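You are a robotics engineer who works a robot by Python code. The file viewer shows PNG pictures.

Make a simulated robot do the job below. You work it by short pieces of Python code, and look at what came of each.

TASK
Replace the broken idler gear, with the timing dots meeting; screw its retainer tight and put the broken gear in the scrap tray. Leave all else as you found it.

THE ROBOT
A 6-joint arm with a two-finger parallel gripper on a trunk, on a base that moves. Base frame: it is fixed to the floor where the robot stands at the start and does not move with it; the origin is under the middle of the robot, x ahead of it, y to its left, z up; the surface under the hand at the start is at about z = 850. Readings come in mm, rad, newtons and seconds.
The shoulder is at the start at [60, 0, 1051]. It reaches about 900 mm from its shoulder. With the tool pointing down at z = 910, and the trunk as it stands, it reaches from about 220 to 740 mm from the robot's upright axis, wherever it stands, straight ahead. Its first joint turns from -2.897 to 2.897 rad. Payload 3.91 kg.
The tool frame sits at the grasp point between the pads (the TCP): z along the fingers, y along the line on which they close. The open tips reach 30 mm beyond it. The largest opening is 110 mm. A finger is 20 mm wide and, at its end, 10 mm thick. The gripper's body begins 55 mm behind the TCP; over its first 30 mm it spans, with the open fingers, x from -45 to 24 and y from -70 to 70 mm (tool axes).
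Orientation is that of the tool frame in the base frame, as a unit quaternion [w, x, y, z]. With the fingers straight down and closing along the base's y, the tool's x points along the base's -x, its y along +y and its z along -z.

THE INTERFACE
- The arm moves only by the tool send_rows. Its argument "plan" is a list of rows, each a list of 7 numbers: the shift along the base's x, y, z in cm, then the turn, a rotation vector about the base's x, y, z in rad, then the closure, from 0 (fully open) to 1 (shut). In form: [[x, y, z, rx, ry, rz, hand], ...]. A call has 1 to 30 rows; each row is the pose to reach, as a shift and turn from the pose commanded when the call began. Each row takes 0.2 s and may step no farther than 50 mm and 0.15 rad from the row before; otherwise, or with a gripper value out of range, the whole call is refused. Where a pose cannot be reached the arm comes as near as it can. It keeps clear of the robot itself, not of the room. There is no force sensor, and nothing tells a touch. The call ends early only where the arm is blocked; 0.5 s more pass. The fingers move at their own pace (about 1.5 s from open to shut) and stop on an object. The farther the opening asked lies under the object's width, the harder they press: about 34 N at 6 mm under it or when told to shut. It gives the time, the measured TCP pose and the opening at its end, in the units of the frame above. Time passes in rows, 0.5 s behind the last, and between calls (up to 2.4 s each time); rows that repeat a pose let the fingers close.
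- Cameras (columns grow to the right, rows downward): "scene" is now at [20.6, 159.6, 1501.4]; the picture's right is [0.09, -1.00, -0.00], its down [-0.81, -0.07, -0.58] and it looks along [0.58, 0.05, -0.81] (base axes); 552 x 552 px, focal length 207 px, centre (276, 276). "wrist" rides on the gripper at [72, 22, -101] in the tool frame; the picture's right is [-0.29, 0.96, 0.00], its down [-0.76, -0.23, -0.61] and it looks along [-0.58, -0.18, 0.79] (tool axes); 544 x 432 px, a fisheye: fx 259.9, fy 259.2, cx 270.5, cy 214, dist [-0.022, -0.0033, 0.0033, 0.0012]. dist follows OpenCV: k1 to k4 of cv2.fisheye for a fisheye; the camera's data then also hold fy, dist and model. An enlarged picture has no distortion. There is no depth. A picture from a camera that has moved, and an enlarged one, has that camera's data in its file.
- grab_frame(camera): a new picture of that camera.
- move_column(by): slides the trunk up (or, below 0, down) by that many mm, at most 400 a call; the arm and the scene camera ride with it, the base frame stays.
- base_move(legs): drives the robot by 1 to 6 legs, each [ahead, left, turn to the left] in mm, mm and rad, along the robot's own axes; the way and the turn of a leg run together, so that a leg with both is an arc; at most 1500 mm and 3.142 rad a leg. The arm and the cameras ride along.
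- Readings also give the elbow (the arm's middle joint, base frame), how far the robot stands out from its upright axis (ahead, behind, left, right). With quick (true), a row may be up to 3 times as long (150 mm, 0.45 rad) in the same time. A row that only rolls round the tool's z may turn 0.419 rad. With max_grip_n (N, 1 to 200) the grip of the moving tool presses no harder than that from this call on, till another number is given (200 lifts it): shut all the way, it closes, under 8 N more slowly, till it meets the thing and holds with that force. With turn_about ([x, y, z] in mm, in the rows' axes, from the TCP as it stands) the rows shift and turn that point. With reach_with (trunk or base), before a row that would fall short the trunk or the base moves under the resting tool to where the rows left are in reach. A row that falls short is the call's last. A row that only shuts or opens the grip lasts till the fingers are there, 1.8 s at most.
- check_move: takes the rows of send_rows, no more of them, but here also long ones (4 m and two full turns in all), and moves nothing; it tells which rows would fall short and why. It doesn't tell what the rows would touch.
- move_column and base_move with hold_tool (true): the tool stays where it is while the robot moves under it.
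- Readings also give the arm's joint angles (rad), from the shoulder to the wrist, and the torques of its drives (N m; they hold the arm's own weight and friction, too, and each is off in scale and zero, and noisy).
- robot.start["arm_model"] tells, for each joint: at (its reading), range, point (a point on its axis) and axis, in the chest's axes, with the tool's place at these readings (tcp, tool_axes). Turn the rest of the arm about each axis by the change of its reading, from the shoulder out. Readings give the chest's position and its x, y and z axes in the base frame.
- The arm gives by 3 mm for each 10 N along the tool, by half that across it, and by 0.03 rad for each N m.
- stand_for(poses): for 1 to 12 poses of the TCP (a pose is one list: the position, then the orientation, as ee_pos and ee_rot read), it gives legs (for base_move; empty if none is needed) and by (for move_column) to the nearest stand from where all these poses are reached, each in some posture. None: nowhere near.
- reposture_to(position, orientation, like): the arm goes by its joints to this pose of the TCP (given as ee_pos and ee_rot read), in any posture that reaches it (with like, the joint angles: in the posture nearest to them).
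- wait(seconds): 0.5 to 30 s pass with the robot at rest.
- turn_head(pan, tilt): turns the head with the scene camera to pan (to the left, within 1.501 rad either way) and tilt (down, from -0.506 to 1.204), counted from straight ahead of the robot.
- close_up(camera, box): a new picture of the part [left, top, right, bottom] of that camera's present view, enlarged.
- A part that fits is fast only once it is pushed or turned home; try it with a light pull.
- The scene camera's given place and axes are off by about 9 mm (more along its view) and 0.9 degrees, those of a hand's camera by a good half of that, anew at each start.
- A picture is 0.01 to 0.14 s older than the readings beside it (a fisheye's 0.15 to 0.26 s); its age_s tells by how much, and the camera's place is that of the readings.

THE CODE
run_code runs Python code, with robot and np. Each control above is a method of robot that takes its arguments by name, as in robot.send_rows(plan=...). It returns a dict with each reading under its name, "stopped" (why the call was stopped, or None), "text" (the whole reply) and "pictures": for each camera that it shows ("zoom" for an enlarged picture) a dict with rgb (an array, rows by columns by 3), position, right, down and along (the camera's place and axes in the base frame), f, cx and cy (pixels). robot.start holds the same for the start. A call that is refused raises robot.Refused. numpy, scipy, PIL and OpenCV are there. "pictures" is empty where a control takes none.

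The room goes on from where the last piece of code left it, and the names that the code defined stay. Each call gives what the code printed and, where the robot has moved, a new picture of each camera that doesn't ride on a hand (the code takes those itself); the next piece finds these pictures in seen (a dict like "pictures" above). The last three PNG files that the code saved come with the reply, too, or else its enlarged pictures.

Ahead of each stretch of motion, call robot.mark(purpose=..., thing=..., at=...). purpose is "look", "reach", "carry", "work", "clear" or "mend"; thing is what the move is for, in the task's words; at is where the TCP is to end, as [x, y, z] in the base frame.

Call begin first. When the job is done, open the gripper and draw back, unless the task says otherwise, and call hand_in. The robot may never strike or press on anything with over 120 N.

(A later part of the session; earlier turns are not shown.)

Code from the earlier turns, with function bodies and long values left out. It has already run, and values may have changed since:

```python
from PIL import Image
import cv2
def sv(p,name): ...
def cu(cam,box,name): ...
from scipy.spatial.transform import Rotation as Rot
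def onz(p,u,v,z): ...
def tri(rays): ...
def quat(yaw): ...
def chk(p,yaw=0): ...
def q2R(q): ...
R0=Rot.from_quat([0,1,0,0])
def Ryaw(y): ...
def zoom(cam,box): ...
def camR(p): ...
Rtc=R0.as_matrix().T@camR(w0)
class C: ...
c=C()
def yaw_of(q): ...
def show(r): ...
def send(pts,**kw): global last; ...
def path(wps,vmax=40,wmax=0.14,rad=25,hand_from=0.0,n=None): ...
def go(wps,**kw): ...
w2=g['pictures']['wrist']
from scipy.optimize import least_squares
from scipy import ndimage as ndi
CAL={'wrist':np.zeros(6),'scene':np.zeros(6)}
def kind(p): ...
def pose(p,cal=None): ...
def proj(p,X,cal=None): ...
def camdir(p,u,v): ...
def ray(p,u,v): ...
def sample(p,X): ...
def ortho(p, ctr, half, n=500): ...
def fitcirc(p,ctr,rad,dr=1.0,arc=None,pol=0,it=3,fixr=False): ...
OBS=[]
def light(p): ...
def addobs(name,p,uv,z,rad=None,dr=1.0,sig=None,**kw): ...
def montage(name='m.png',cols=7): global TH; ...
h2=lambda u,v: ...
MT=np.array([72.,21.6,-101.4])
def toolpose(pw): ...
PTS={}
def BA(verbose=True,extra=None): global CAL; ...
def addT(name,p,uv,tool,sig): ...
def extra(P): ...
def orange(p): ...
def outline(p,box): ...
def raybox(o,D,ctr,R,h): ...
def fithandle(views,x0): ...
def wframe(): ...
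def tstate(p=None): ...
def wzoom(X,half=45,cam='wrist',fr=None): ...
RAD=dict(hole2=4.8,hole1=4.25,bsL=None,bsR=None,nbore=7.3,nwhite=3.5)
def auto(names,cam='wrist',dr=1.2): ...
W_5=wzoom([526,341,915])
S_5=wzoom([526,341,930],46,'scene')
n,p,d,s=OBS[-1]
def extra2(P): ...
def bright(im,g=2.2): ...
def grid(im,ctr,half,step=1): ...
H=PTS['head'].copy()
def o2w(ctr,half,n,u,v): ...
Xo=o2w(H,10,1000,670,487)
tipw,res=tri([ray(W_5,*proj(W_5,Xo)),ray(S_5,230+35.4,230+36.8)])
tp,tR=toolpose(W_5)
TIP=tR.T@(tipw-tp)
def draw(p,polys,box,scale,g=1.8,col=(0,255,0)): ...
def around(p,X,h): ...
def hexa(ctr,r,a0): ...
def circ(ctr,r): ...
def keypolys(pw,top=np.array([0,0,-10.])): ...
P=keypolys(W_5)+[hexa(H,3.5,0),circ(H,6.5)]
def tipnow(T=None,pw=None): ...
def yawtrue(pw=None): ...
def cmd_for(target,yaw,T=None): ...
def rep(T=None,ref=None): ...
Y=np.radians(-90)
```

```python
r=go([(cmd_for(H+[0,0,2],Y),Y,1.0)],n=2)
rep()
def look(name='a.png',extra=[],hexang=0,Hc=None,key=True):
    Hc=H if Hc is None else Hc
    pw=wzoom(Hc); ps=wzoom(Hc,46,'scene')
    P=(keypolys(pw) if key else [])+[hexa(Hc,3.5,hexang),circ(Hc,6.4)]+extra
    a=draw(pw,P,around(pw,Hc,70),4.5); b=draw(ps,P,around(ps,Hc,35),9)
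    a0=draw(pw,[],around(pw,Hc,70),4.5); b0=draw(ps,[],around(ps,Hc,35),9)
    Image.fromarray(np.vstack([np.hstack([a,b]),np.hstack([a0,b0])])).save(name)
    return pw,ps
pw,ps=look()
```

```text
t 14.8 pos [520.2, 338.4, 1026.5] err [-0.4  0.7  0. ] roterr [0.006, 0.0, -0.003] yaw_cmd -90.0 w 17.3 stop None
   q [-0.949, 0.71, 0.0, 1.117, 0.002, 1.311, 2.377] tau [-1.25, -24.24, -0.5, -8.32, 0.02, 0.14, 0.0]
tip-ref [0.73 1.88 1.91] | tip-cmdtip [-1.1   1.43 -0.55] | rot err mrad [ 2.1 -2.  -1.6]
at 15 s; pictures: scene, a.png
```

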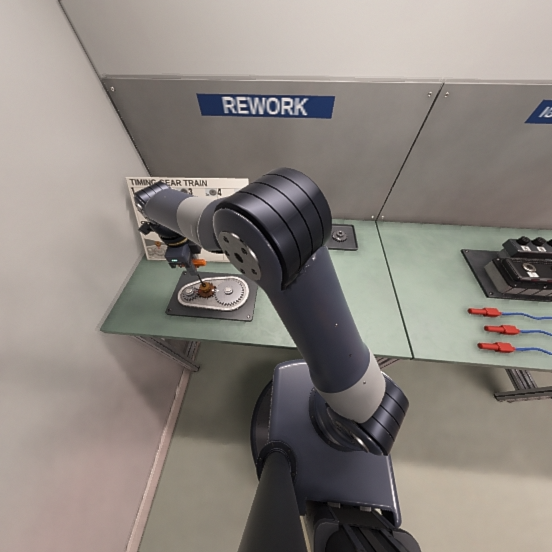

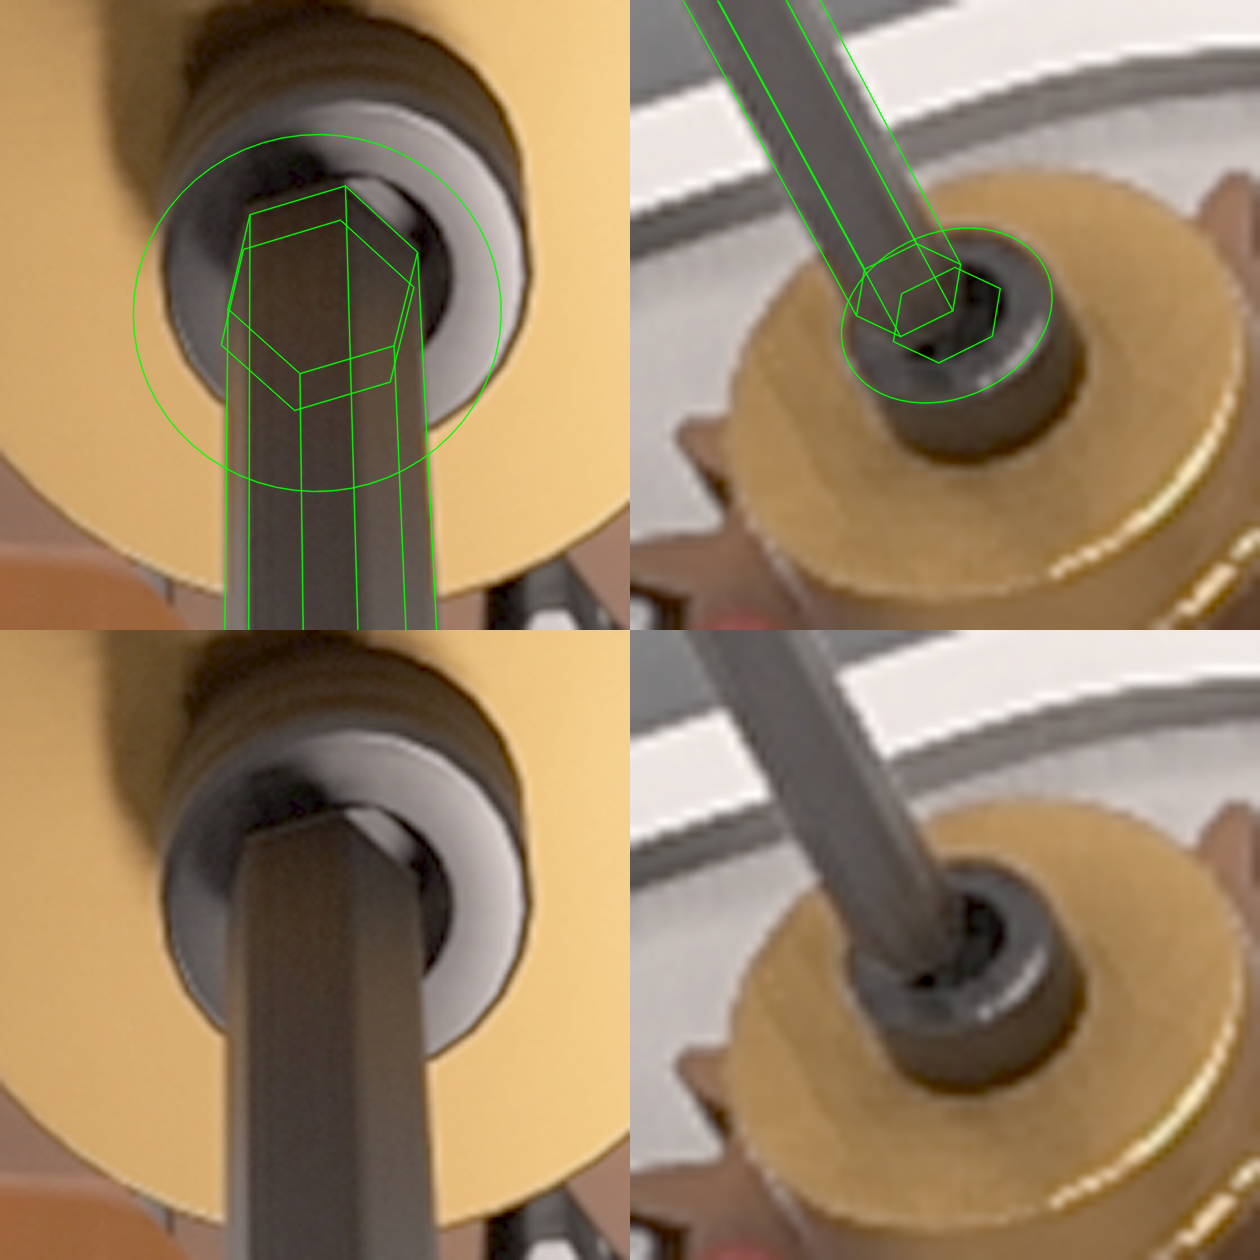

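```python
DV={}  # per-view correction, keyed by camera reading
def vkey(p): return tuple(np.round(np.r_[p['position'],np.array(p['right'])*1e3],1))
def toolpose0(pw):
    R=camR(pw)@Rtc.T; return np.array(pw['position'])-R@MT,R
def applyd(tp,tR,d): return tp+d[:3],Rot.from_rotvec(d[3:]).as_matrix()@tR
def toolpose(pw):
    return applyd(*toolpose0(pw),DV.get(vkey(pw),np.zeros(6)))
def pose(p,cal=None):
    k=kind(p); cal=(cal or CAL)[k]; d=DV.get(vkey(p),np.zeros(6))
    if k=='wrist':
        tp,tR=toolpose(p); o=tp+tR@MT; R=tR@Rtc
    else:
        o,R=applyd(np.array(p['position'],float),camR(p),d)
    return o+R@cal[:3],R@Rot.from_rotvec(cal[3:]).as_matrix()
# tie tool-fixed observations to their wrist view
for n,p,d,s in OBS:
    if n.startswith('T_'): p['tv']=light(w2)
SW=np.array([.7,.7,.7,.002,.002,.002]); SS=np.array([.3,.3,.3,.0004,.0004,.0004])
def BA(verbose=True,extra=None):
    global CAL
    names=sorted({o[0] for o in OBS}); names=[n for n in names if sum(o[0]==n for o in OBS)>1]
    ob=[o for o in OBS if o[0] in names]
    X0=[]
    for n in names:
        if n in PTS: X0.append(PTS[n]); continue
        rs=[]
        for o in ob:
            if o[0]==n:
                oo,R=pose(o[1])
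                if n.startswith('T_'):
                    tp,tR=toolpose(o[1]['tv']); rs.append((tR.T@(oo-tp),tR.T@R@o[2]))
                else: rs.append((oo,R@o[2]))
        X0.append(tri(rs)[0])
    V={}
    for o in ob:
        V.setdefault(vkey(o[1]),o[1])
        if 'tv' in o[1]: V.setdefault(vkey(o[1]['tv']),o[1]['tv'])
    keys=list(V); vw=np.array([kind(V[k])=='wrist' for k in keys])
    b=[toolpose0(V[k]) if w else (np.array(V[k]['position'],float),camR(V[k])) for k,w in zip(keys,vw)]
    bP=np.array([x[0] for x in b]); bR=np.array([x[1] for x in b])
    vi=np.array([keys.index(vkey(o[1])) for o in ob]); isT=np.array([o[0].startswith('T_') for o in ob])
    ti=np.array([keys.index(vkey(o[1]['tv'])) if t else 0 for o,t in zip(ob,isT)])
    Ds=np.array([o[2] for o in ob]); Sg=np.array([o[3] for o in ob]); idx=np.array([names.index(o[0]) for o in ob]); isw=vw[vi]
    nP=len(names); SG=np.where(vw[:,None],SW,SS)
    def res(v,raw=False):
        cw,cs=v[:6],v[6:12]; X=v[12:12+3*nP].reshape(-1,3); D=v[12+3*nP:].reshape(-1,6)
        P=bP+D[:,:3]; R=Rot.from_rotvec(D[:,3:]).as_matrix()@bR
        cP=np.where(vw[:,None],P+R@MT,P); cR=np.where(vw[:,None,None],R@Rtc,R)
        t=np.where(isw[:,None],cw[:3],cs[:3])
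        d=np.where(isw[:,None],Rot.from_rotvec(cw[3:]).apply(Ds),Rot.from_rotvec(cs[3:]).apply(Ds))
        Xw=np.where(isT[:,None],P[ti]+np.einsum('nij,nj->ni',R[ti],X[idx]),X[idx])
        Yv=np.einsum('nji,nj->ni',cR[vi],Xw-cP[vi])-t; L=np.linalg.norm(Yv,axis=1)
        e=np.cross(Yv/L[:,None],d)
        if raw: return np.linalg.norm(e,axis=1)*L
        out=[(e/np.hypot(Sg,0.04/L)[:,None]).ravel(),cw[:3]/4,cw[3:]/0.007,cs[:3]/8,cs[3:]/0.012,(D/SG).ravel()]
        if extra: out.append(extra(dict(zip(names,X))))
        return np.concatenate(out)
    v0=np.r_[CAL['wrist'],CAL['scene'],np.ravel(X0),np.ravel([DV.get(k,np.zeros(6)) for k in keys])]
    u=[1,1,1,.002,.002,.002]
    s=least_squares(res,v0,loss='soft_l1',f_scale=2.0,x_scale=np.r_[u,u,np.ones(3*nP),np.tile(u,len(keys))])
    CAL={'wrist':s.x[:6],'scene':s.x[6:12]}
    sd=np.sqrt(np.diag(np.linalg.inv(s.jac.T@s.jac)))
    for i,n in enumerate(names): PTS[n]=s.x[12+3*i:15+3*i]
    k=np.array([1,1,1,1e3,1e3,1e3])
    for kk,d in zip(keys,s.x[12+3*nP:].reshape(-1,6)):
        DV[kk]=d
        if verbose>1: print(kk[:3],d*k)
    e=res(s.x,True)
    print('wrist',CAL['wrist']*k,'sd',sd[:6]*k,'cam in tool',MT+Rtc@CAL['wrist'][:3]); print('scene',CAL['scene']*k,'sd',sd[6:12]*k)
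    if verbose:
        for i,n in enumerate(names): print(n,PTS[n],'sd',sd[12+3*i:15+3*i],'res',e[idx==i][-6:])
RAD.update(pred=2.45,ored=3.2,bwhite=3.32,owhite=3.4,ret=15.7,head=6.3)
off=np.array([1.2,1.2,0])
for n,kw in (('pred',{}),('ored',{}),('bwhite',{}),('ret',dict(arc=(-40,190))),('head',dict(arc=(-60,190)))):
    addobs(n,pw,proj(pw,PTS[n]+off),PTS[n][2],RAD[n],1.0,**kw)
for n in ('pred','bwhite','owhite'): addobs(n,ps,proj(ps,PTS[n]),PTS[n][2],RAD[n],1.0)
montage()
def addT(name,p,uv,pw,sig):
    q=light(p); q['tv']=light(pw); OBS.append((name,q,camdir(p,*uv),sig))
TIPUV=proj(W_5,tipnow(pw=W_5)); TIPDIR=camdir(W_5,*TIPUV)
addT('T_tip',W_5,TIPUV,W_5,3e-4); addT('T_tip',S_5,(265.4,266.8),W_5,4e-4)
BA(2,extra2)
H=PTS['head'].copy(); TIP=PTS['T_tip'].copy()
rep(); pw,ps=look()
```

```text
pred [515.1 375.3 884.5] r 2.07 q 0.10
ored [517.5 362.3 884.5] r 3.13 q 0.01
bwhite [515.2 301.  884.5] r 3.46 q 0.12
ret [521.2 339.7 909.8] r 15.59 q 0.03
head [521.  339.6 917.7] r 6.29 q 0.06
pred [513.8 375.2 884.5] r 2.51 q 0.04
bwhite [514.3 299.9 884.5] r 3.37 q 0.04
owhite [516.6 315.8 884.5] r 3.48 q 0.04
(np.float64(529.6), np.float64(69.5), np.float64(1146.3)) [-0.97  0.85 -0.27  0.21  0.33  0.65]
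(np.float64(302.2), np.float64(-236.6), np.float64(1140.6)) [ 0.26 -0.21  0.1   0.17 -0.51 -1.14]
(np.float64(133.9), np.float64(116.3), np.float64(1501.4)) [-0.02 -0.07  0.01 -0.1   0.   -0.04]
(np.float64(20.6), np.float64(159.6), np.float64(1501.4)) [-0.06  0.17  0.02  0.25  0.07  0.13]
(np.float64(354.0), np.float64(-316.7), np.float64(1140.8)) [ 0.08  0.04  0.1   0.25 -0.22 -0.11]
(np.float64(134.3), np.float64(117.6), np.float64(1501.2)) [ 0.01  0.02 -0.01  0.01 -0.    0.03]
(np.float64(629.4), np.float64(100.5), np.float64(1059.7)) [ 0.47  0.08 -0.2   0.64 -0.2   0.2 ]
(np.float64(563.4), np.float64(407.0), np.float64(1149.2)) [ 0.65 -0.15 -0.48 -1.17 -0.12 -0.85]
(np.float64(134.3), np.float64(118.8), np.float64(1501.1)) [ 0.02 -0.05 -0.   -0.04 -0.02 -0.05]
(np.float64(540.8), np.float64(410.6), np.float64(1127.5)) [-0.5  -0.45  0.88 -0.16 -0.39  0.46]
(np.float64(134.2), np.float64(118.8), np.float64(1501.1)) [ 0.02 -0.09 -0.03 -0.11 -0.   -0.07]
wrist [-2.23 -5.52 -5.14 -9.68  6.2   3.  ] sd [0.36 0.67 1.01 2.84 1.78 1.61] cam in tool [  79.83   21.64 -102.13]
scene [  2.67  -0.65   5.32 -17.88  -6.64   4.24] sd [1.79 2.28 1.63 3.2  2.31 1.83]
T_mm [ -9.86 -56.05  30.04] sd [0.21 0.34 0.8 ] res [0.09 0.09]
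T_mp [  9.94 -56.07  30.01] sd [0.22 0.31 0.8 ] res [0.07 0.23]
T_pm [-10.02  56.04  29.94] sd [0.24 0.33 0.81] res [0.27 0.27]
T_pp [ 9.95 56.15 29.96] sd [0.22 0.31 0.81] res [0.11 0.18]
T_s1 [ 23.78 -45.38 -64.89] sd [0.71 0.58 1.05] res [0.02 0.05]
T_s2 [ 23.79 -24.64 -64.9 ] sd [0.71 0.47 1.05] res [0.01 0.05]
T_tip [  1.11   0.25 107.27] sd [0.5  0.24 1.28] res [0.01 0.09]
bsL [578.49  59.34 880.56] sd [0.64 0.63 1.33] res [0.78 0.42 0.32 0.36 0.68 0.46]
bsR [594.26 -52.05 880.79] sd [0.9  0.78 1.55] res [0.35 0.39 0.24 0.53]
bwhite [513.93 299.5  882.87] sd [0.56 0.63 1.29] res [0.05 0.13 0.08 0.03 0.07 0.06]
head [519.58 338.27 916.18] sd [0.56 0.64 1.28] res [0.05 0.1  0.07 0.03]
hole1 [591.22  37.62 879.61] sd [0.53 0.55 1.18] res [0.16 0.27 0.41 0.11]
hole2 [582.4  -22.03 879.62] sd [0.51 0.59 1.18] res [0.04 0.16 0.13 0.13 0.03 0.01]
nbore [ 770.45 -192.62  876.48] sd [1.07 1.3  1.66] res [0.04 0.06 0.1  0.05 0.35]
nwhite [ 750.08 -181.62  864.93] sd [0.94 1.22 1.65] res [0.02 0.05 0.08 0.06 0.17]
ored [515.93 361.05 882.8 ] sd [0.6  0.65 1.32] res [0.06 0.14 0.1  0.18 0.09]
owhite [516.37 315.39 882.85] sd [0.61 0.64 1.32] res [0.05 0.02 0.06 0.04]
pBR [572.92 171.66 861.31] sd [0.75 0.71 1.41] res [0.76 0.78 0.85 0.33 0.11]
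pred [513.55 374.47 882.87] sd [0.61 0.66 1.33] res [0.14 0.11 0.2  0.08 0.15 0.11]
ret [519.79 338.28 908.18] sd [0.57 0.64 1.29] res [0.05 0.03 0.04 0.06]
tip-ref [-0.28  1.46  3.34] | tip-cmdtip [-1.55  0.96  0.33] | rot err mrad [ 2.  -2.4 -1.2]
at 15 s; pictures: m.png, a.png
```

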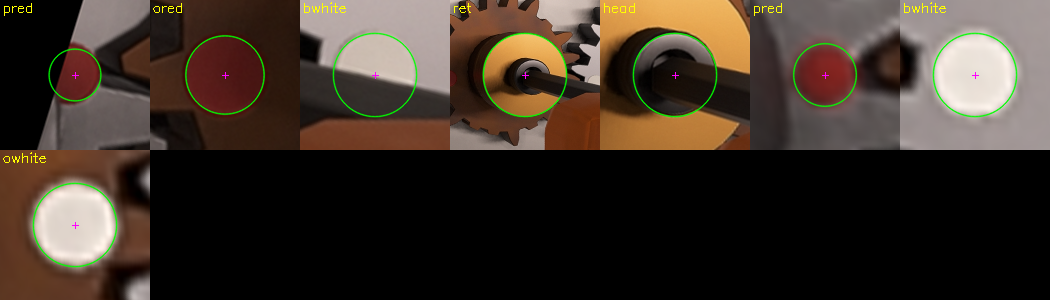

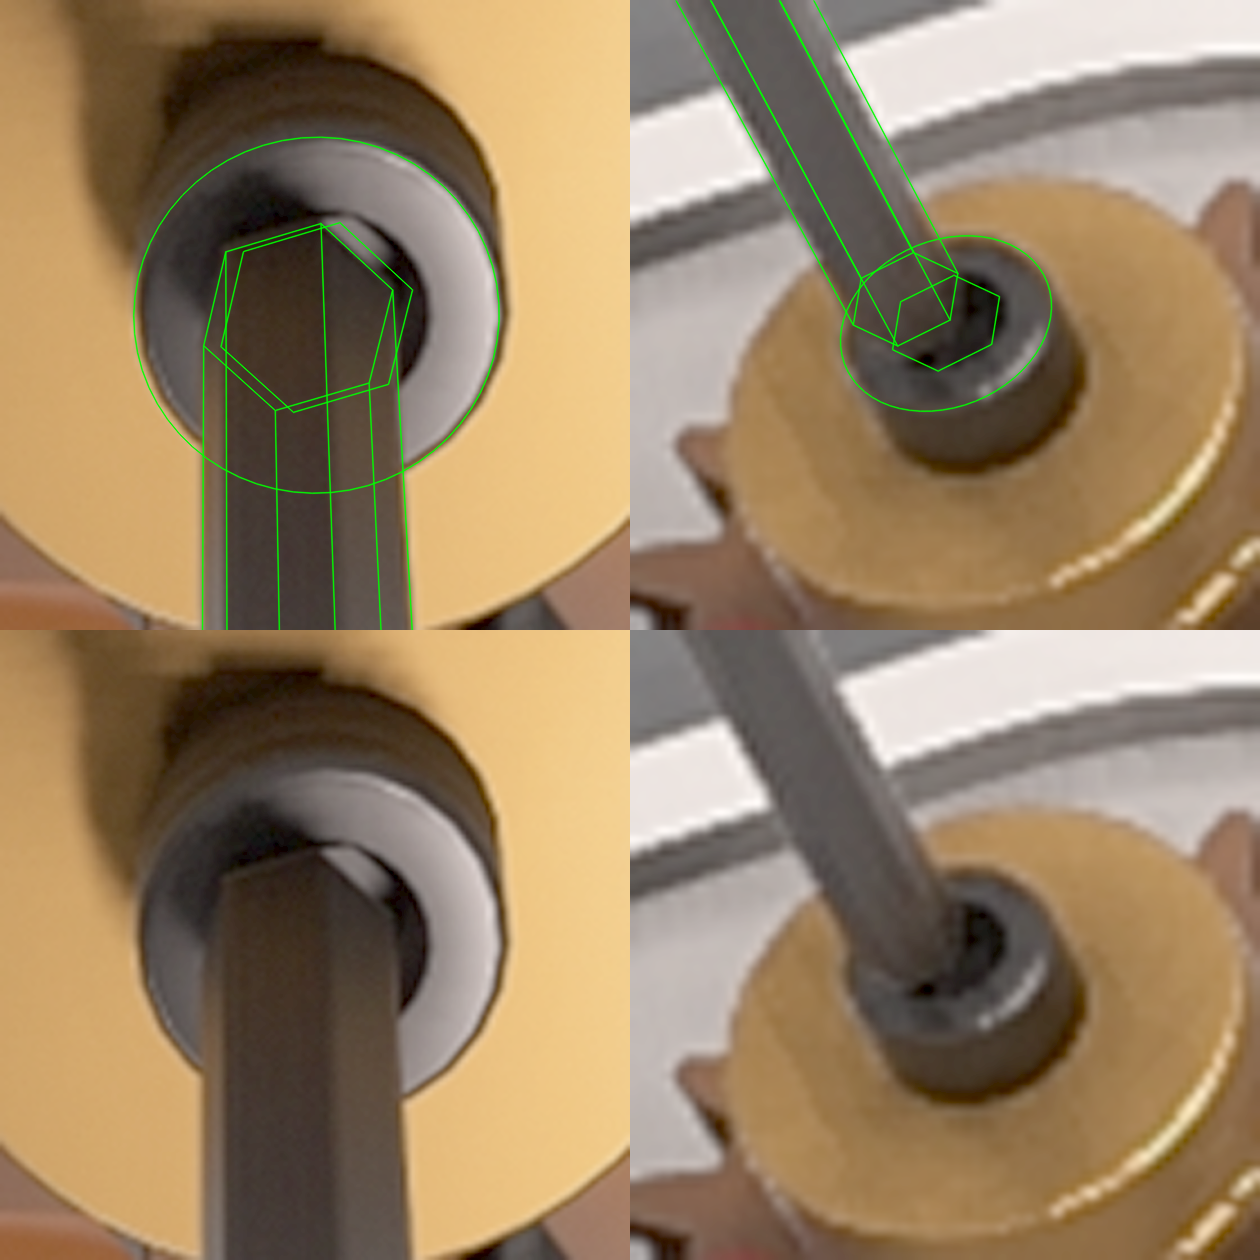

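```python
k=vkey(pw)
OBS[:]=[o for o in OBS if not(vkey(o[1])==k and o[0] in('pred','bwhite'))]
auto(['pred'],dr=.8); montage()
b=around(ps,H,35)
addT('T_tip',ps,(b[0]+(915-630)/9,b[1]+312/9),pw,4e-4)
BA(0,extra2)
H=(PTS['head']+np.r_[PTS['ret'][:2],PTS['head'][2]])/2; TIP=PTS['T_tip'].copy(); print(H,TIP,DV[k])
rep(); pw,ps=look()
```

```text
pred [513.6 374.8 882.9] r 2.45 q 0.07
wrist [-2.16 -5.46 -5.13 -9.31  5.76  3.22] sd [0.36 0.67 1.01 2.85 1.79 1.61] cam in tool [  79.76   21.69 -102.16]
scene [  2.94  -0.84   4.91 -18.02  -7.08   4.61] sd [1.8  2.27 1.63 3.19 2.31 1.84]
[519.64 338.41 916.43] [  1.1    0.23 107.37] [-0.57 -0.63  0.28 -0.    0.   -0.  ]
tip-ref [-0.51  1.09  2.37] | tip-cmdtip [-1.7   0.75 -0.28] | rot err mrad [ 1.7 -1.7 -1.8]
at 15 s; pictures: m.png, a.png
```

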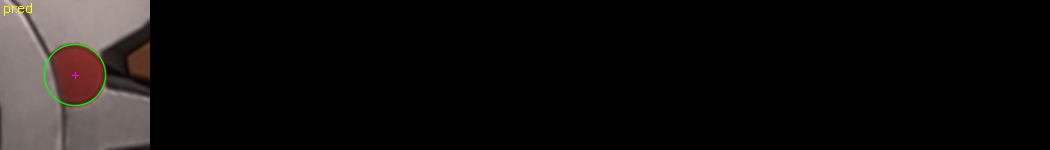

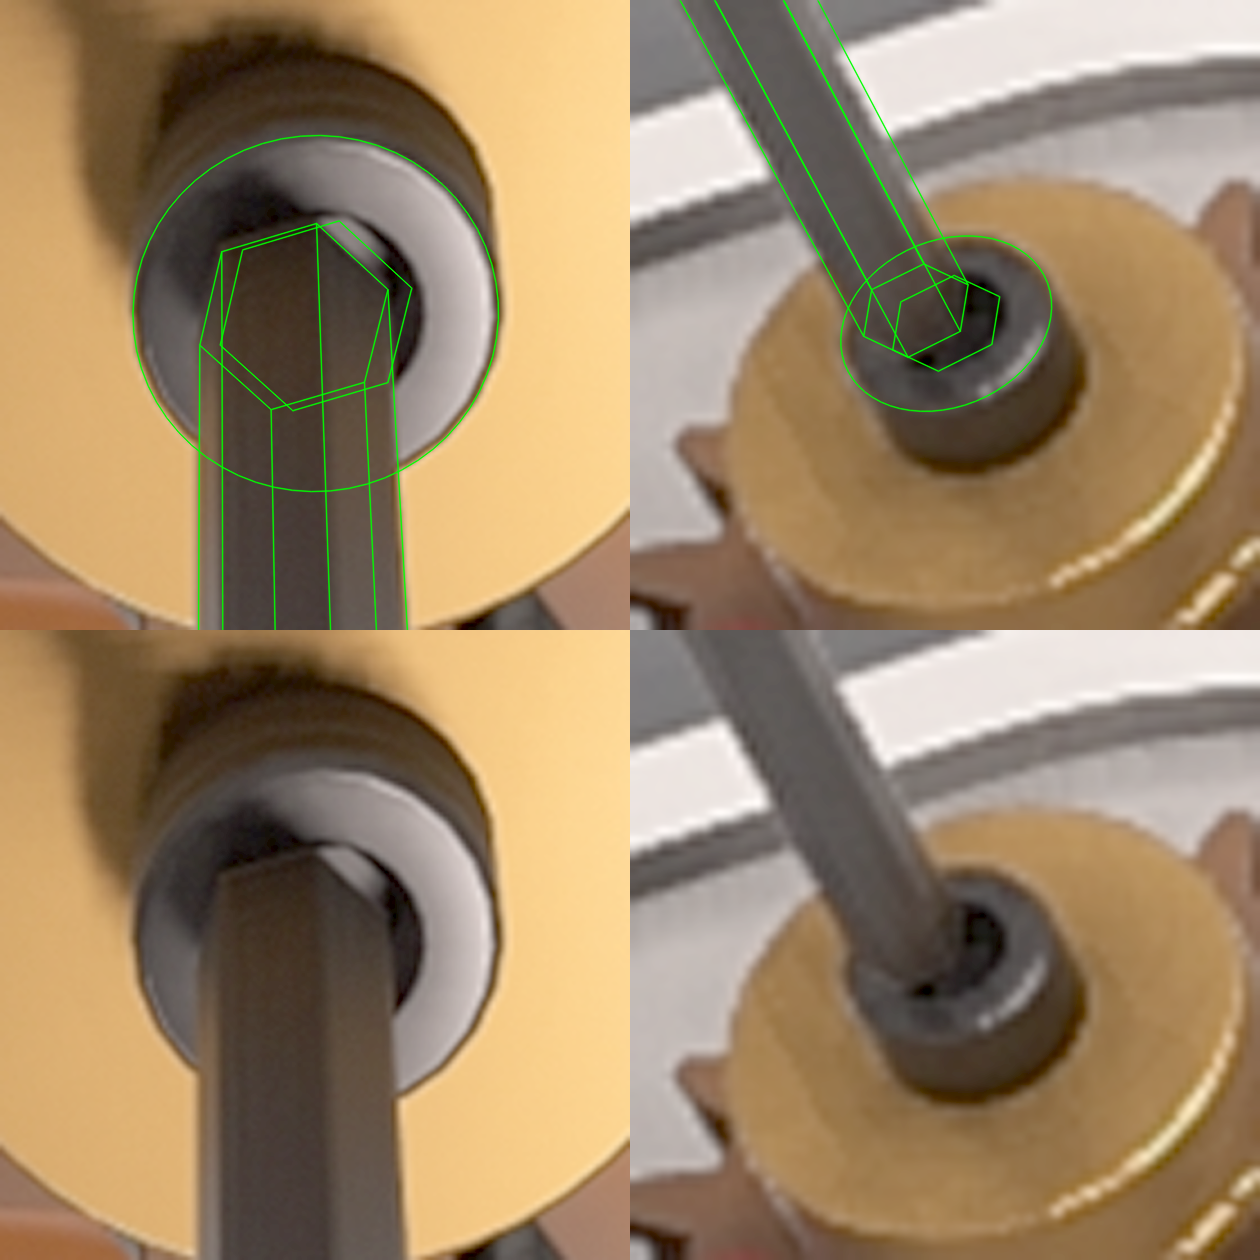

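```python
def ptdist_seg(P,a,b):
    t=np.clip(((P-a)@(b-a))/((b-a)@(b-a)),0,1); return np.linalg.norm(P-(a+t[:,None]*(b-a)),axis=1)
def visible_arc(p,ctr,rad,key=True):
    # arc facing the camera
    o,_=pose(p); a=np.degrees(np.arctan2(o[1]-ctr[1],o[0]-ctr[0])); return (a-120,a+120)
def localize(names,store=False,show=True,dr=1.6):
    fr=wframe(); k=vkey(fr); DV.pop(k,None); got=[]
    pics={n:wzoom(PTS[n],45,'wrist',fr) for n in names}
    for it in range(2):
        got=[]
        for n in names:
            p=pics[n]
            if p is None: continue
            kw=dict(arc=visible_arc(p,PTS[n],RAD[n])) if n in('ret','head') else {}
            X,rad,q=fitcirc(p,PTS[n],RAD[n],dr if it==0 else 0.6,fixr=True,**kw)
            X2,rad,q=fitcirc(p,X,RAD[n],0.5,it=1,**kw)
            ok=q<0.09 and abs(rad-RAD[n])<0.2+0.01*RAD[n]
            if ok: got.append((n,p,camdir(p,*proj(p,X2))))
            if it==1 and show: print('  ',n,'r %.2f q %.2f'%(rad,q),'ok' if ok else 'REJ')
        def f(d):
            DV[k]=d; o,R=pose(fr); out=[d/SW]
            for n,p,dd in got:
                Yv=(PTS[n]-o)@R; out.append(np.cross(Yv,dd)/0.08)
            return np.concatenate(out)
        s=least_squares(f,DV.get(k,np.zeros(6)).copy(),x_scale=SW,loss='soft_l1',f_scale=2); DV[k]=s.x
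    if show: print('   d',s.x*[1,1,1,1e3,1e3,1e3],'res',np.round(np.linalg.norm(s.fun[6:].reshape(-1,3),axis=1)*.08,2))
    if store:
        for n,p,dd in got: OBS.append((n,light(p),dd,3.5e-4))
    return fr
r=go([(cmd_for(H+[0,0,0.3],Y),Y,1.0)],n=1)
localize(['ret','head','ored','pred'],True); rep(); pw,ps=look()
```

```text
t 15.2 pos [519.7, 335.6, 1025.4] err [-1.4 -1.   1. ] roterr [0.007, 0.001, -0.003] yaw_cmd -90.0 w 17.3 stop None
   q [-0.946, 0.709, 0.0, 1.124, 0.005, 1.304, 2.372] tau [-0.68, -22.75, -0.45, -7.95, -0.05, 0.11, -0.03]
   ret r 15.41 q 0.11 REJ
   head r 6.42 q 0.08 ok
   ored r 3.01 q 0.29 REJ
   pred r 2.50 q 0.21 REJ
   d [ 0.8  -0.26  0.02 -0.22 -0.62 -0.02] res [0.01]
tip-ref [-0.51 -1.18  1.37] | tip-cmdtip [-2.21 -0.44  0.8 ] | rot err mrad [ 4.2 -2.1 -4. ]
at 15 s; pictures: scene, a.png
```

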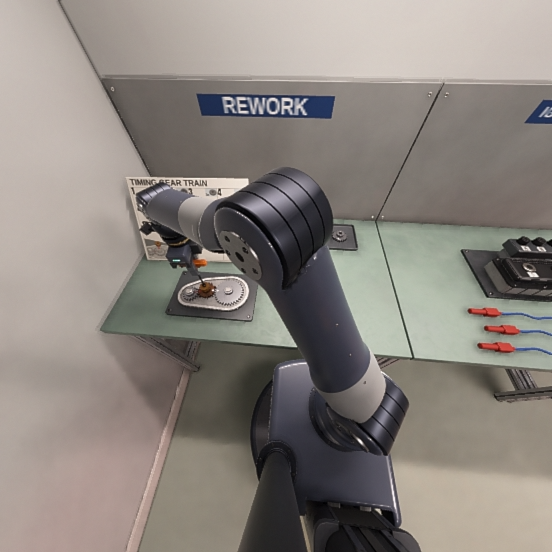

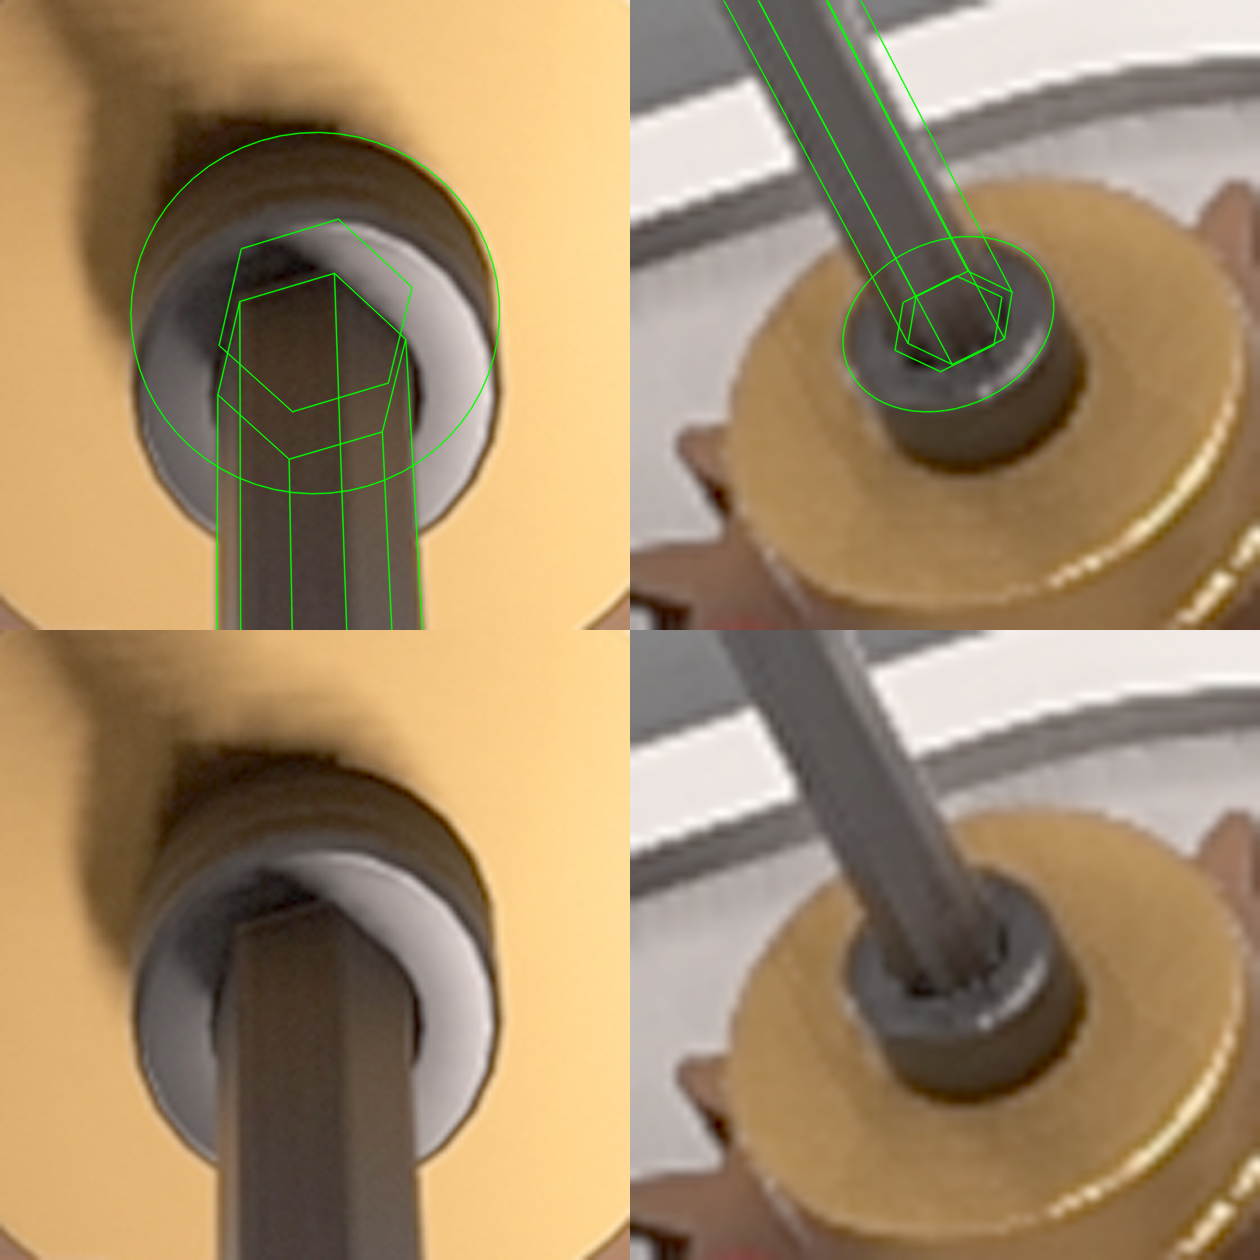

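```python
print(OBS[-1][0]); del OBS[-1]
fr=wframe(); DV.pop(vkey(fr),None); print(fr['position'],pw['position'],fr['age_s'])
rep(); pw,ps=look()
print(ps['position'],S_5['position'])
```

```text
head
[ 539.6  407.4 1126.9] [ 539.6  407.4 1126.9] 0.226
tip-ref [-1.37 -0.9   1.35] | tip-cmdtip [-3.07 -0.15  0.77] | rot err mrad [ 4.4 -1.5 -4. ]
[ 134.1  118.6 1501.2] [ 134.3  118.8 1501.1]
at 15 s; pictures: a.png
```

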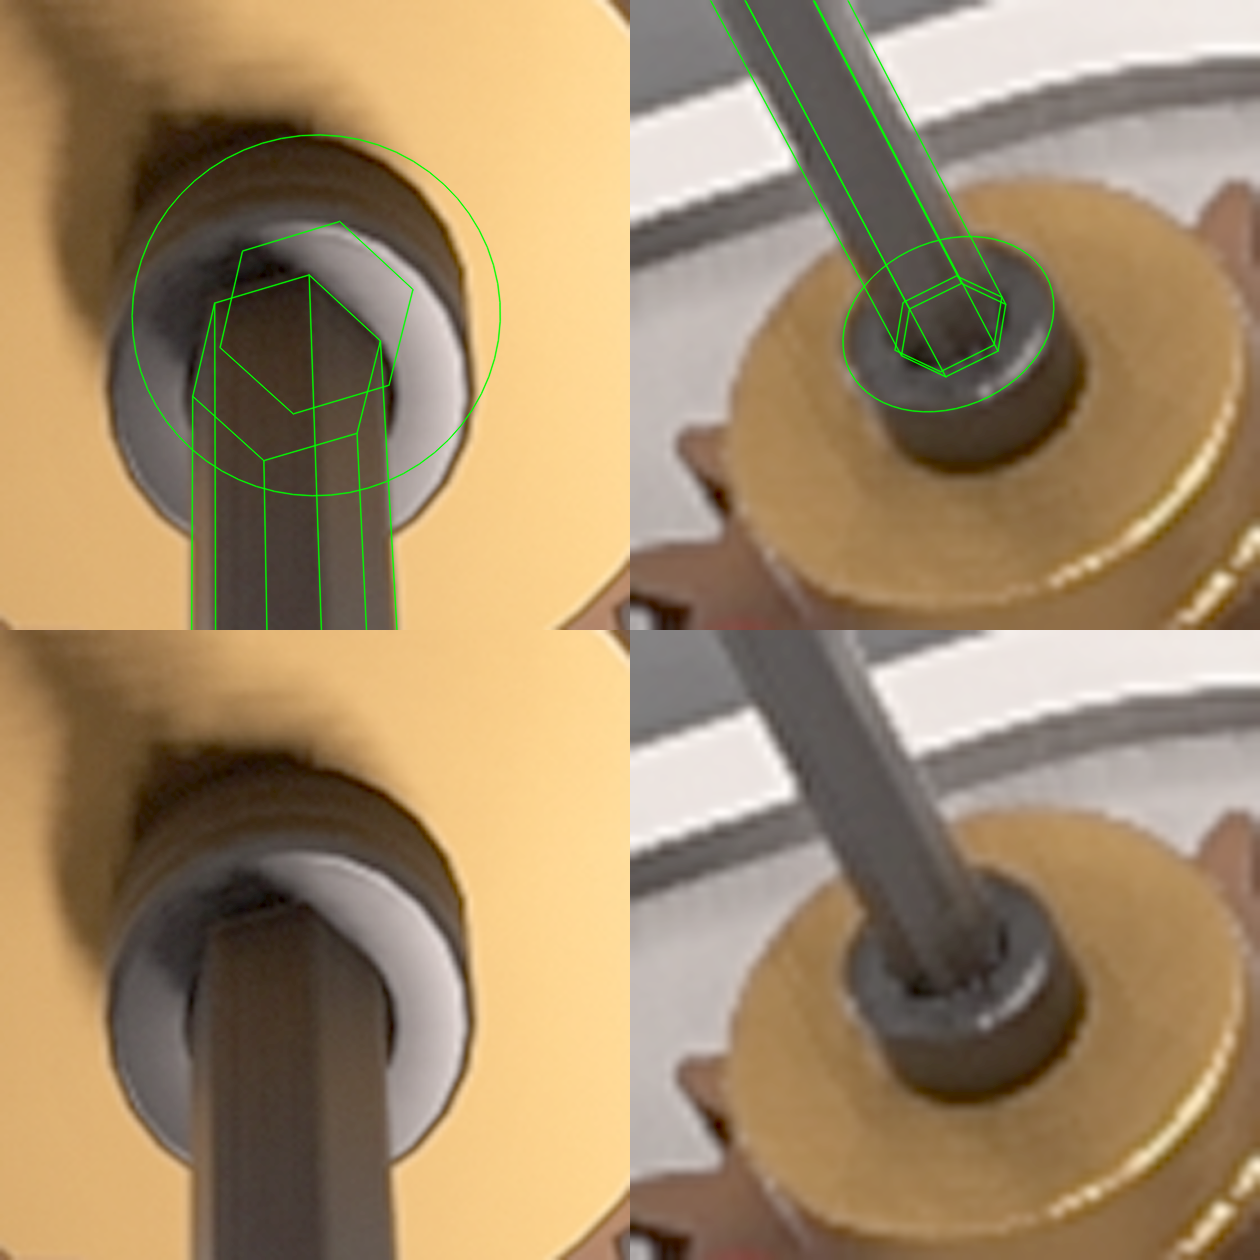

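```python
r=robot.wait(seconds=0.5); show(r)
rep(); pw,ps=look(); print(pw['position'],pw['age_s'])
```

```text
t 15.7 pos [519.7, 335.8, 1025.3] err [-1.4 -0.8  0.9] roterr [0.004, 0.001, -0.003] yaw_cmd -90.0 w 17.3 stop None
   q [-0.946, 0.709, 0.0, 1.124, 0.005, 1.306, 2.372] tau [-0.74, -22.91, -0.45, -7.49, -0.11, -0.04, 0.01]
tip-ref [-1.48 -0.89  1.22] | tip-cmdtip [-3.18 -0.14  0.65] | rot err mrad [ 3.6 -0.9 -3.7]
[ 539.6  407.6 1126.7] 0.205
at 16 s; pictures: scene, a.png
```

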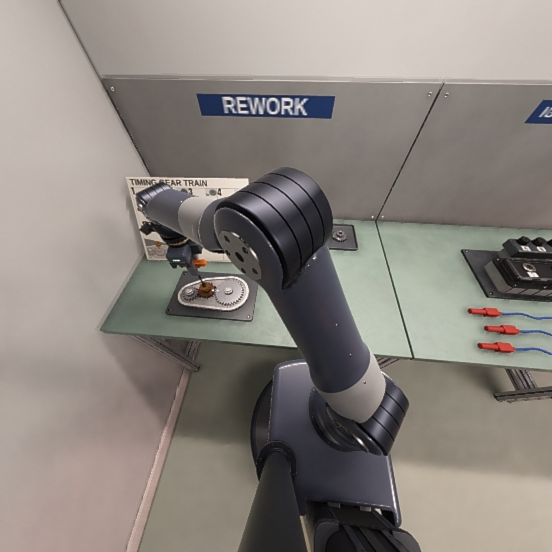

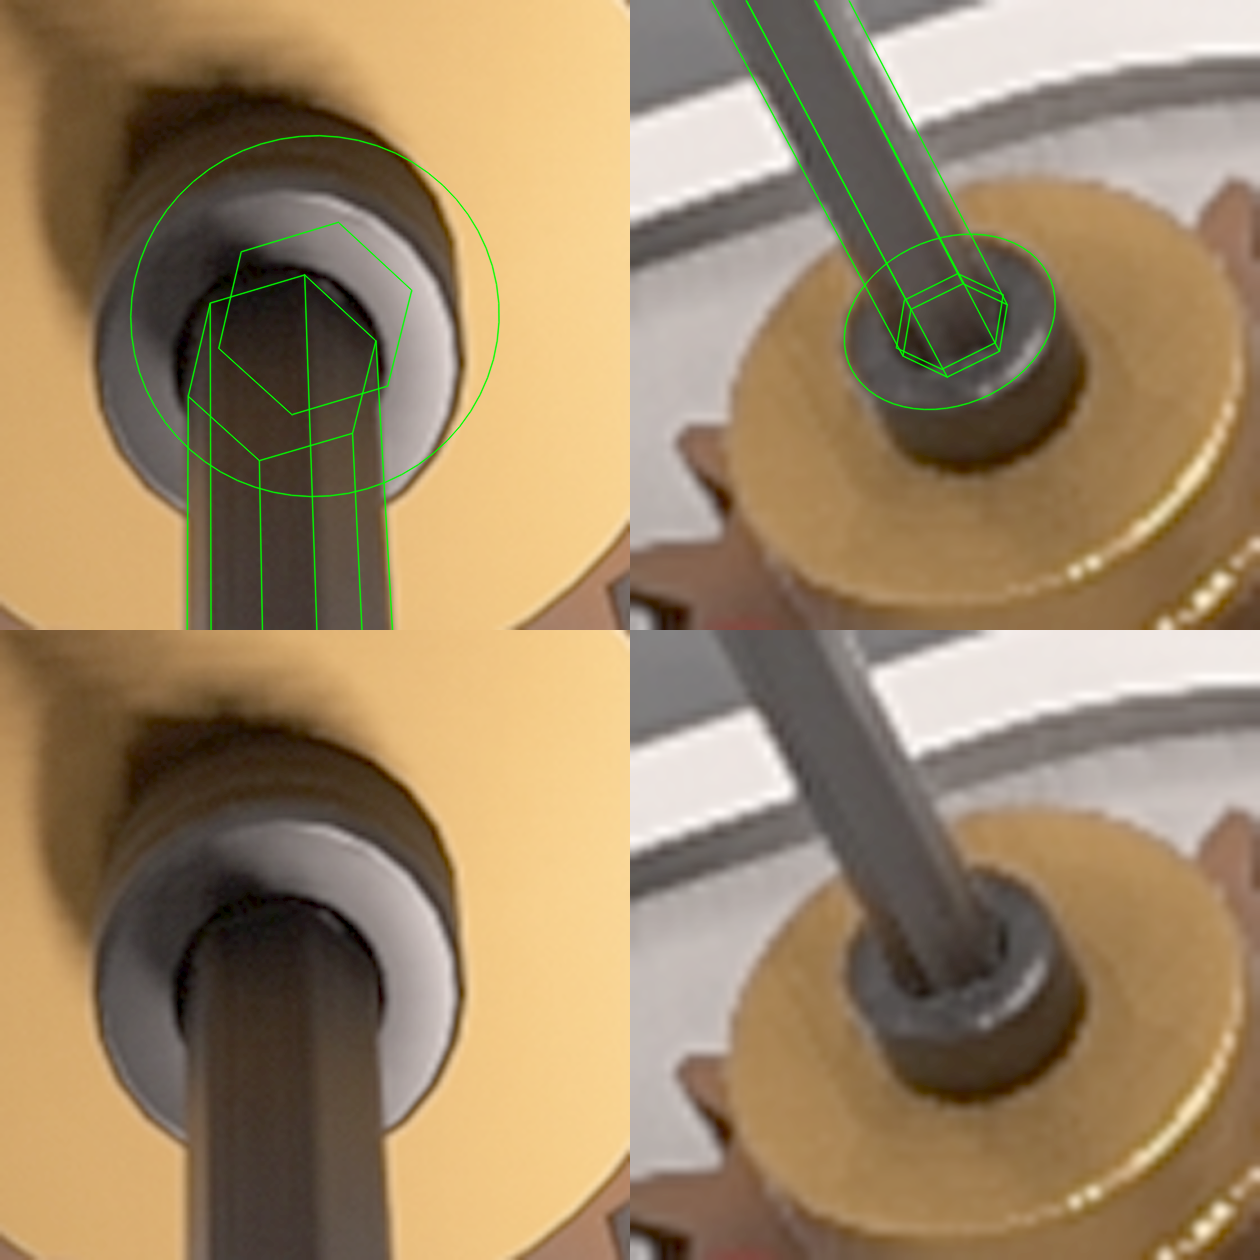

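```python
P_mouth=c.pos.copy(); print(P_mouth)
p=c.pos.copy()
r=send([(p+[0,0,-1.5],Y,1),(p+[0,0,-3.2],Y,1),(p+[0,0,-4.5],Y,1),(p+[0,0,-4.5],Y,1),(p+[0,0,-4.5],Y,1)])
def fitcirc2(p,ctr,rad,search=4,**kw):
    """coarse search by edge energy, then fine fit"""
    ctr=np.array(ctr,float); arc=kw.get('arc') or (0,356)
    half=rad+search+1.5; n=int(half*2*8); im=ortho(p,ctr,half,n).astype(np.float32)
    im=ndi.gaussian_filter(im,(1.5,1.5,0))
    gx=-np.gradient(im,axis=0); gy=-np.gradient(im,axis=1)
    a=np.radians(np.linspace(*arc,48)); s=n/(2*half)
    d=np.arange(-search,search+.01,.2); DX,DY=np.meshgrid(d,d,indexing='ij')
    E=np.zeros(DX.shape)
    for t in a:
        G=np.linalg.norm(gx*np.cos(t)+gy*np.sin(t),axis=2)
        E+=np.sqrt(ndi.map_coordinates(G,[(half-(DX+rad*np.cos(t)))*s-.5,(half-(DY+rad*np.sin(t)))*s-.5],order=1))
    i=np.unravel_index(E.argmax(),E.shape); ctr[:2]+=[DX[i],DY[i]]
    return fitcirc(p,ctr,rad,0.55,**kw)
def localize(names,store=False,show=True,search=4):
    fr=wframe(); k=vkey(fr); DV.pop(k,None); got=[]
    def f(d):
        DV[k]=d; o,R=pose(fr); out=[d/SW]
        for n,p,dd in got:
            Yv=(PTS[n]-o)@R; out.append(np.cross(Yv,dd)/0.08)
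        return np.concatenate(out)
    s=None
    for n in names:
        p=wzoom(PTS[n],45,'wrist',fr)
        if p is None: continue
        kw=dict(arc=visible_arc(p,PTS[n],RAD[n])) if n in('ret','head') else {}
        if n=='ret': kw=dict(arc=tuple(np.array(kw['arc'])+[-20,20]))
        X,rad,q=fitcirc2(p,PTS[n],RAD[n],search if not got else 1.0,**kw)
        ok=q<0.085 and abs(rad-RAD[n])<0.15+0.012*RAD[n]
        if show: print('  ',n,'r %.2f q %.2f'%(rad,q),'ok' if ok else 'REJ',end=';')
        if ok:
            got.append((n,p,camdir(p,*proj(p,X))))
            s=least_squares(f,DV.get(k,np.zeros(6)).copy(),x_scale=SW,loss='soft_l1',f_scale=2); DV[k]=s.x
    if show and s is not None: print('\n   d',s.x*[1,1,1,1e3,1e3,1e3],'res',np.round(np.linalg.norm(s.fun[6:].reshape(-1,3),axis=1)*.08,2))
    if store:
        for n,p,dd in got: OBS.append((n,light(p),dd,3.5e-4))
    return fr
localize(['ored','pred','ret','head']); rep(); pw,ps=look()
```

```text
[ 521.11  336.56 1024.38]
t 16.8 pos [519.2, 336.0, 1025.3] err [-1.9 -0.6  5.4] roterr [0.004, -0.004, -0.003] yaw_cmd -90.0 w 17.3 stop None
   q [-0.949, 0.709, 0.0, 1.124, 0.0, 1.302, 2.375] tau [-1.5, -16.83, -0.19, -4.51, 0.09, -0.05, 0.07]
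   ored r 3.14 q 0.00 ok;   pred r 2.45 q 0.06 ok;   ret r 15.67 q 0.05 ok;   head r 6.29 q 0.05 ok;
   d [ 0.57  1.33 -0.19  1.5  -0.32  0.  ] res [0.03 0.01 0.05 0.06]
tip-ref [0.19 0.17 0.28] | tip-cmdtip [-1.51  0.91  4.2 ] | rot err mrad [ 5.  -4.7 -3.1]
at 17 s; pictures: scene, a.png
```

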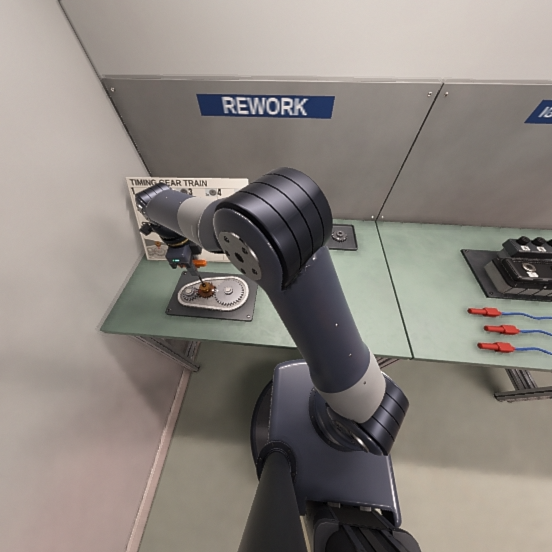

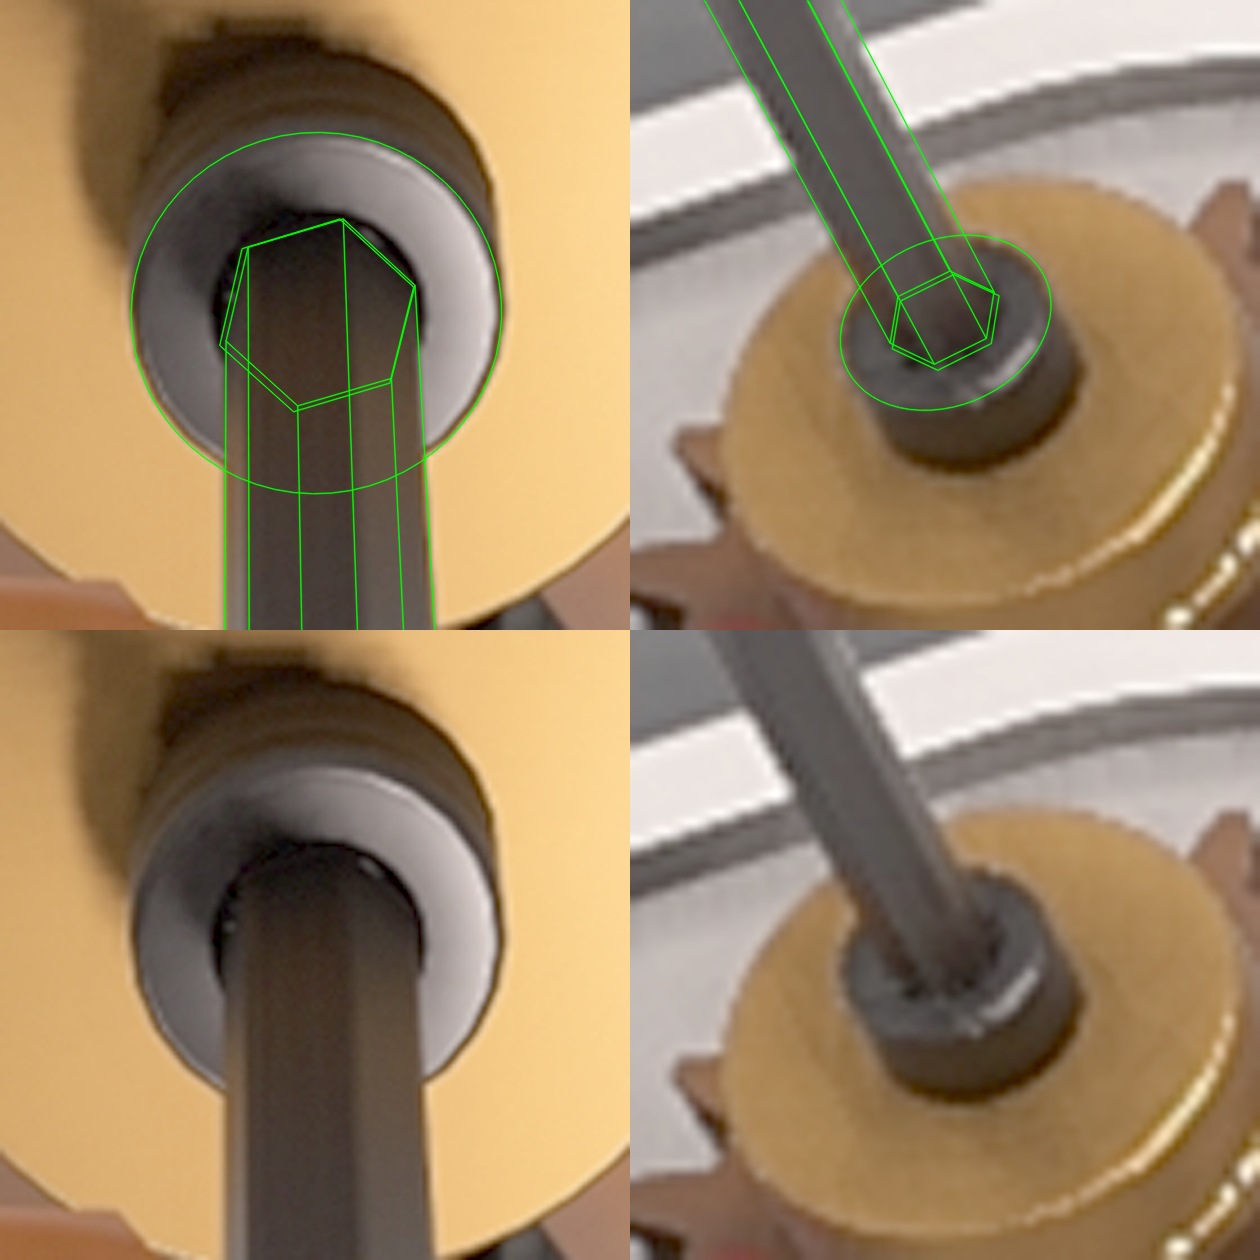

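```python
def tipcmd(): return c.pos+Ryaw(c.yaw).apply(TIP)
def at(t,yaw,h=1.0,T=None): 
    T=TIP if T is None else T
    return (np.array(t)-Ryaw(yaw).apply(T),yaw,h)
t0=tipcmd()+[-0.1,-0.1,1.5]
rd=np.radians
r=send([at(t0,Y+rd(a)) for a in (-1.5,-3,-4.5,-6,-6)])
localize(['ored','pred','ret','head']); rep(); pw,ps=look()
```

```text
t 17.9 pos [520.6, 337.3, 1024.6] err [-0.3  0.8  3.2] roterr [-0.003, 0.0, 0.004] yaw_cmd -96.0 w 17.3 stop None
   q [-0.949, 0.714, 0.0, 1.117, 0.0, 1.311, 2.477] tau [-2.04, -20.14, -0.69, -5.39, 0.07, -0.13, 0.09]
   ored r 3.19 q 0.22 REJ;   pred r 2.48 q 0.06 ok;   ret r 15.76 q 0.05 ok;   head r 6.32 q 0.05 ok;
   d [-1.09  1.75 -0.48  1.46  5.43  4.79] res [0.16 0.12 0.06]
tip-ref [0.24 0.28 0.8 ] | tip-cmdtip [-1.36  1.13  3.23] | rot err mrad [-1.8  4.1  6.7]
at 18 s; pictures: scene, a.png
```

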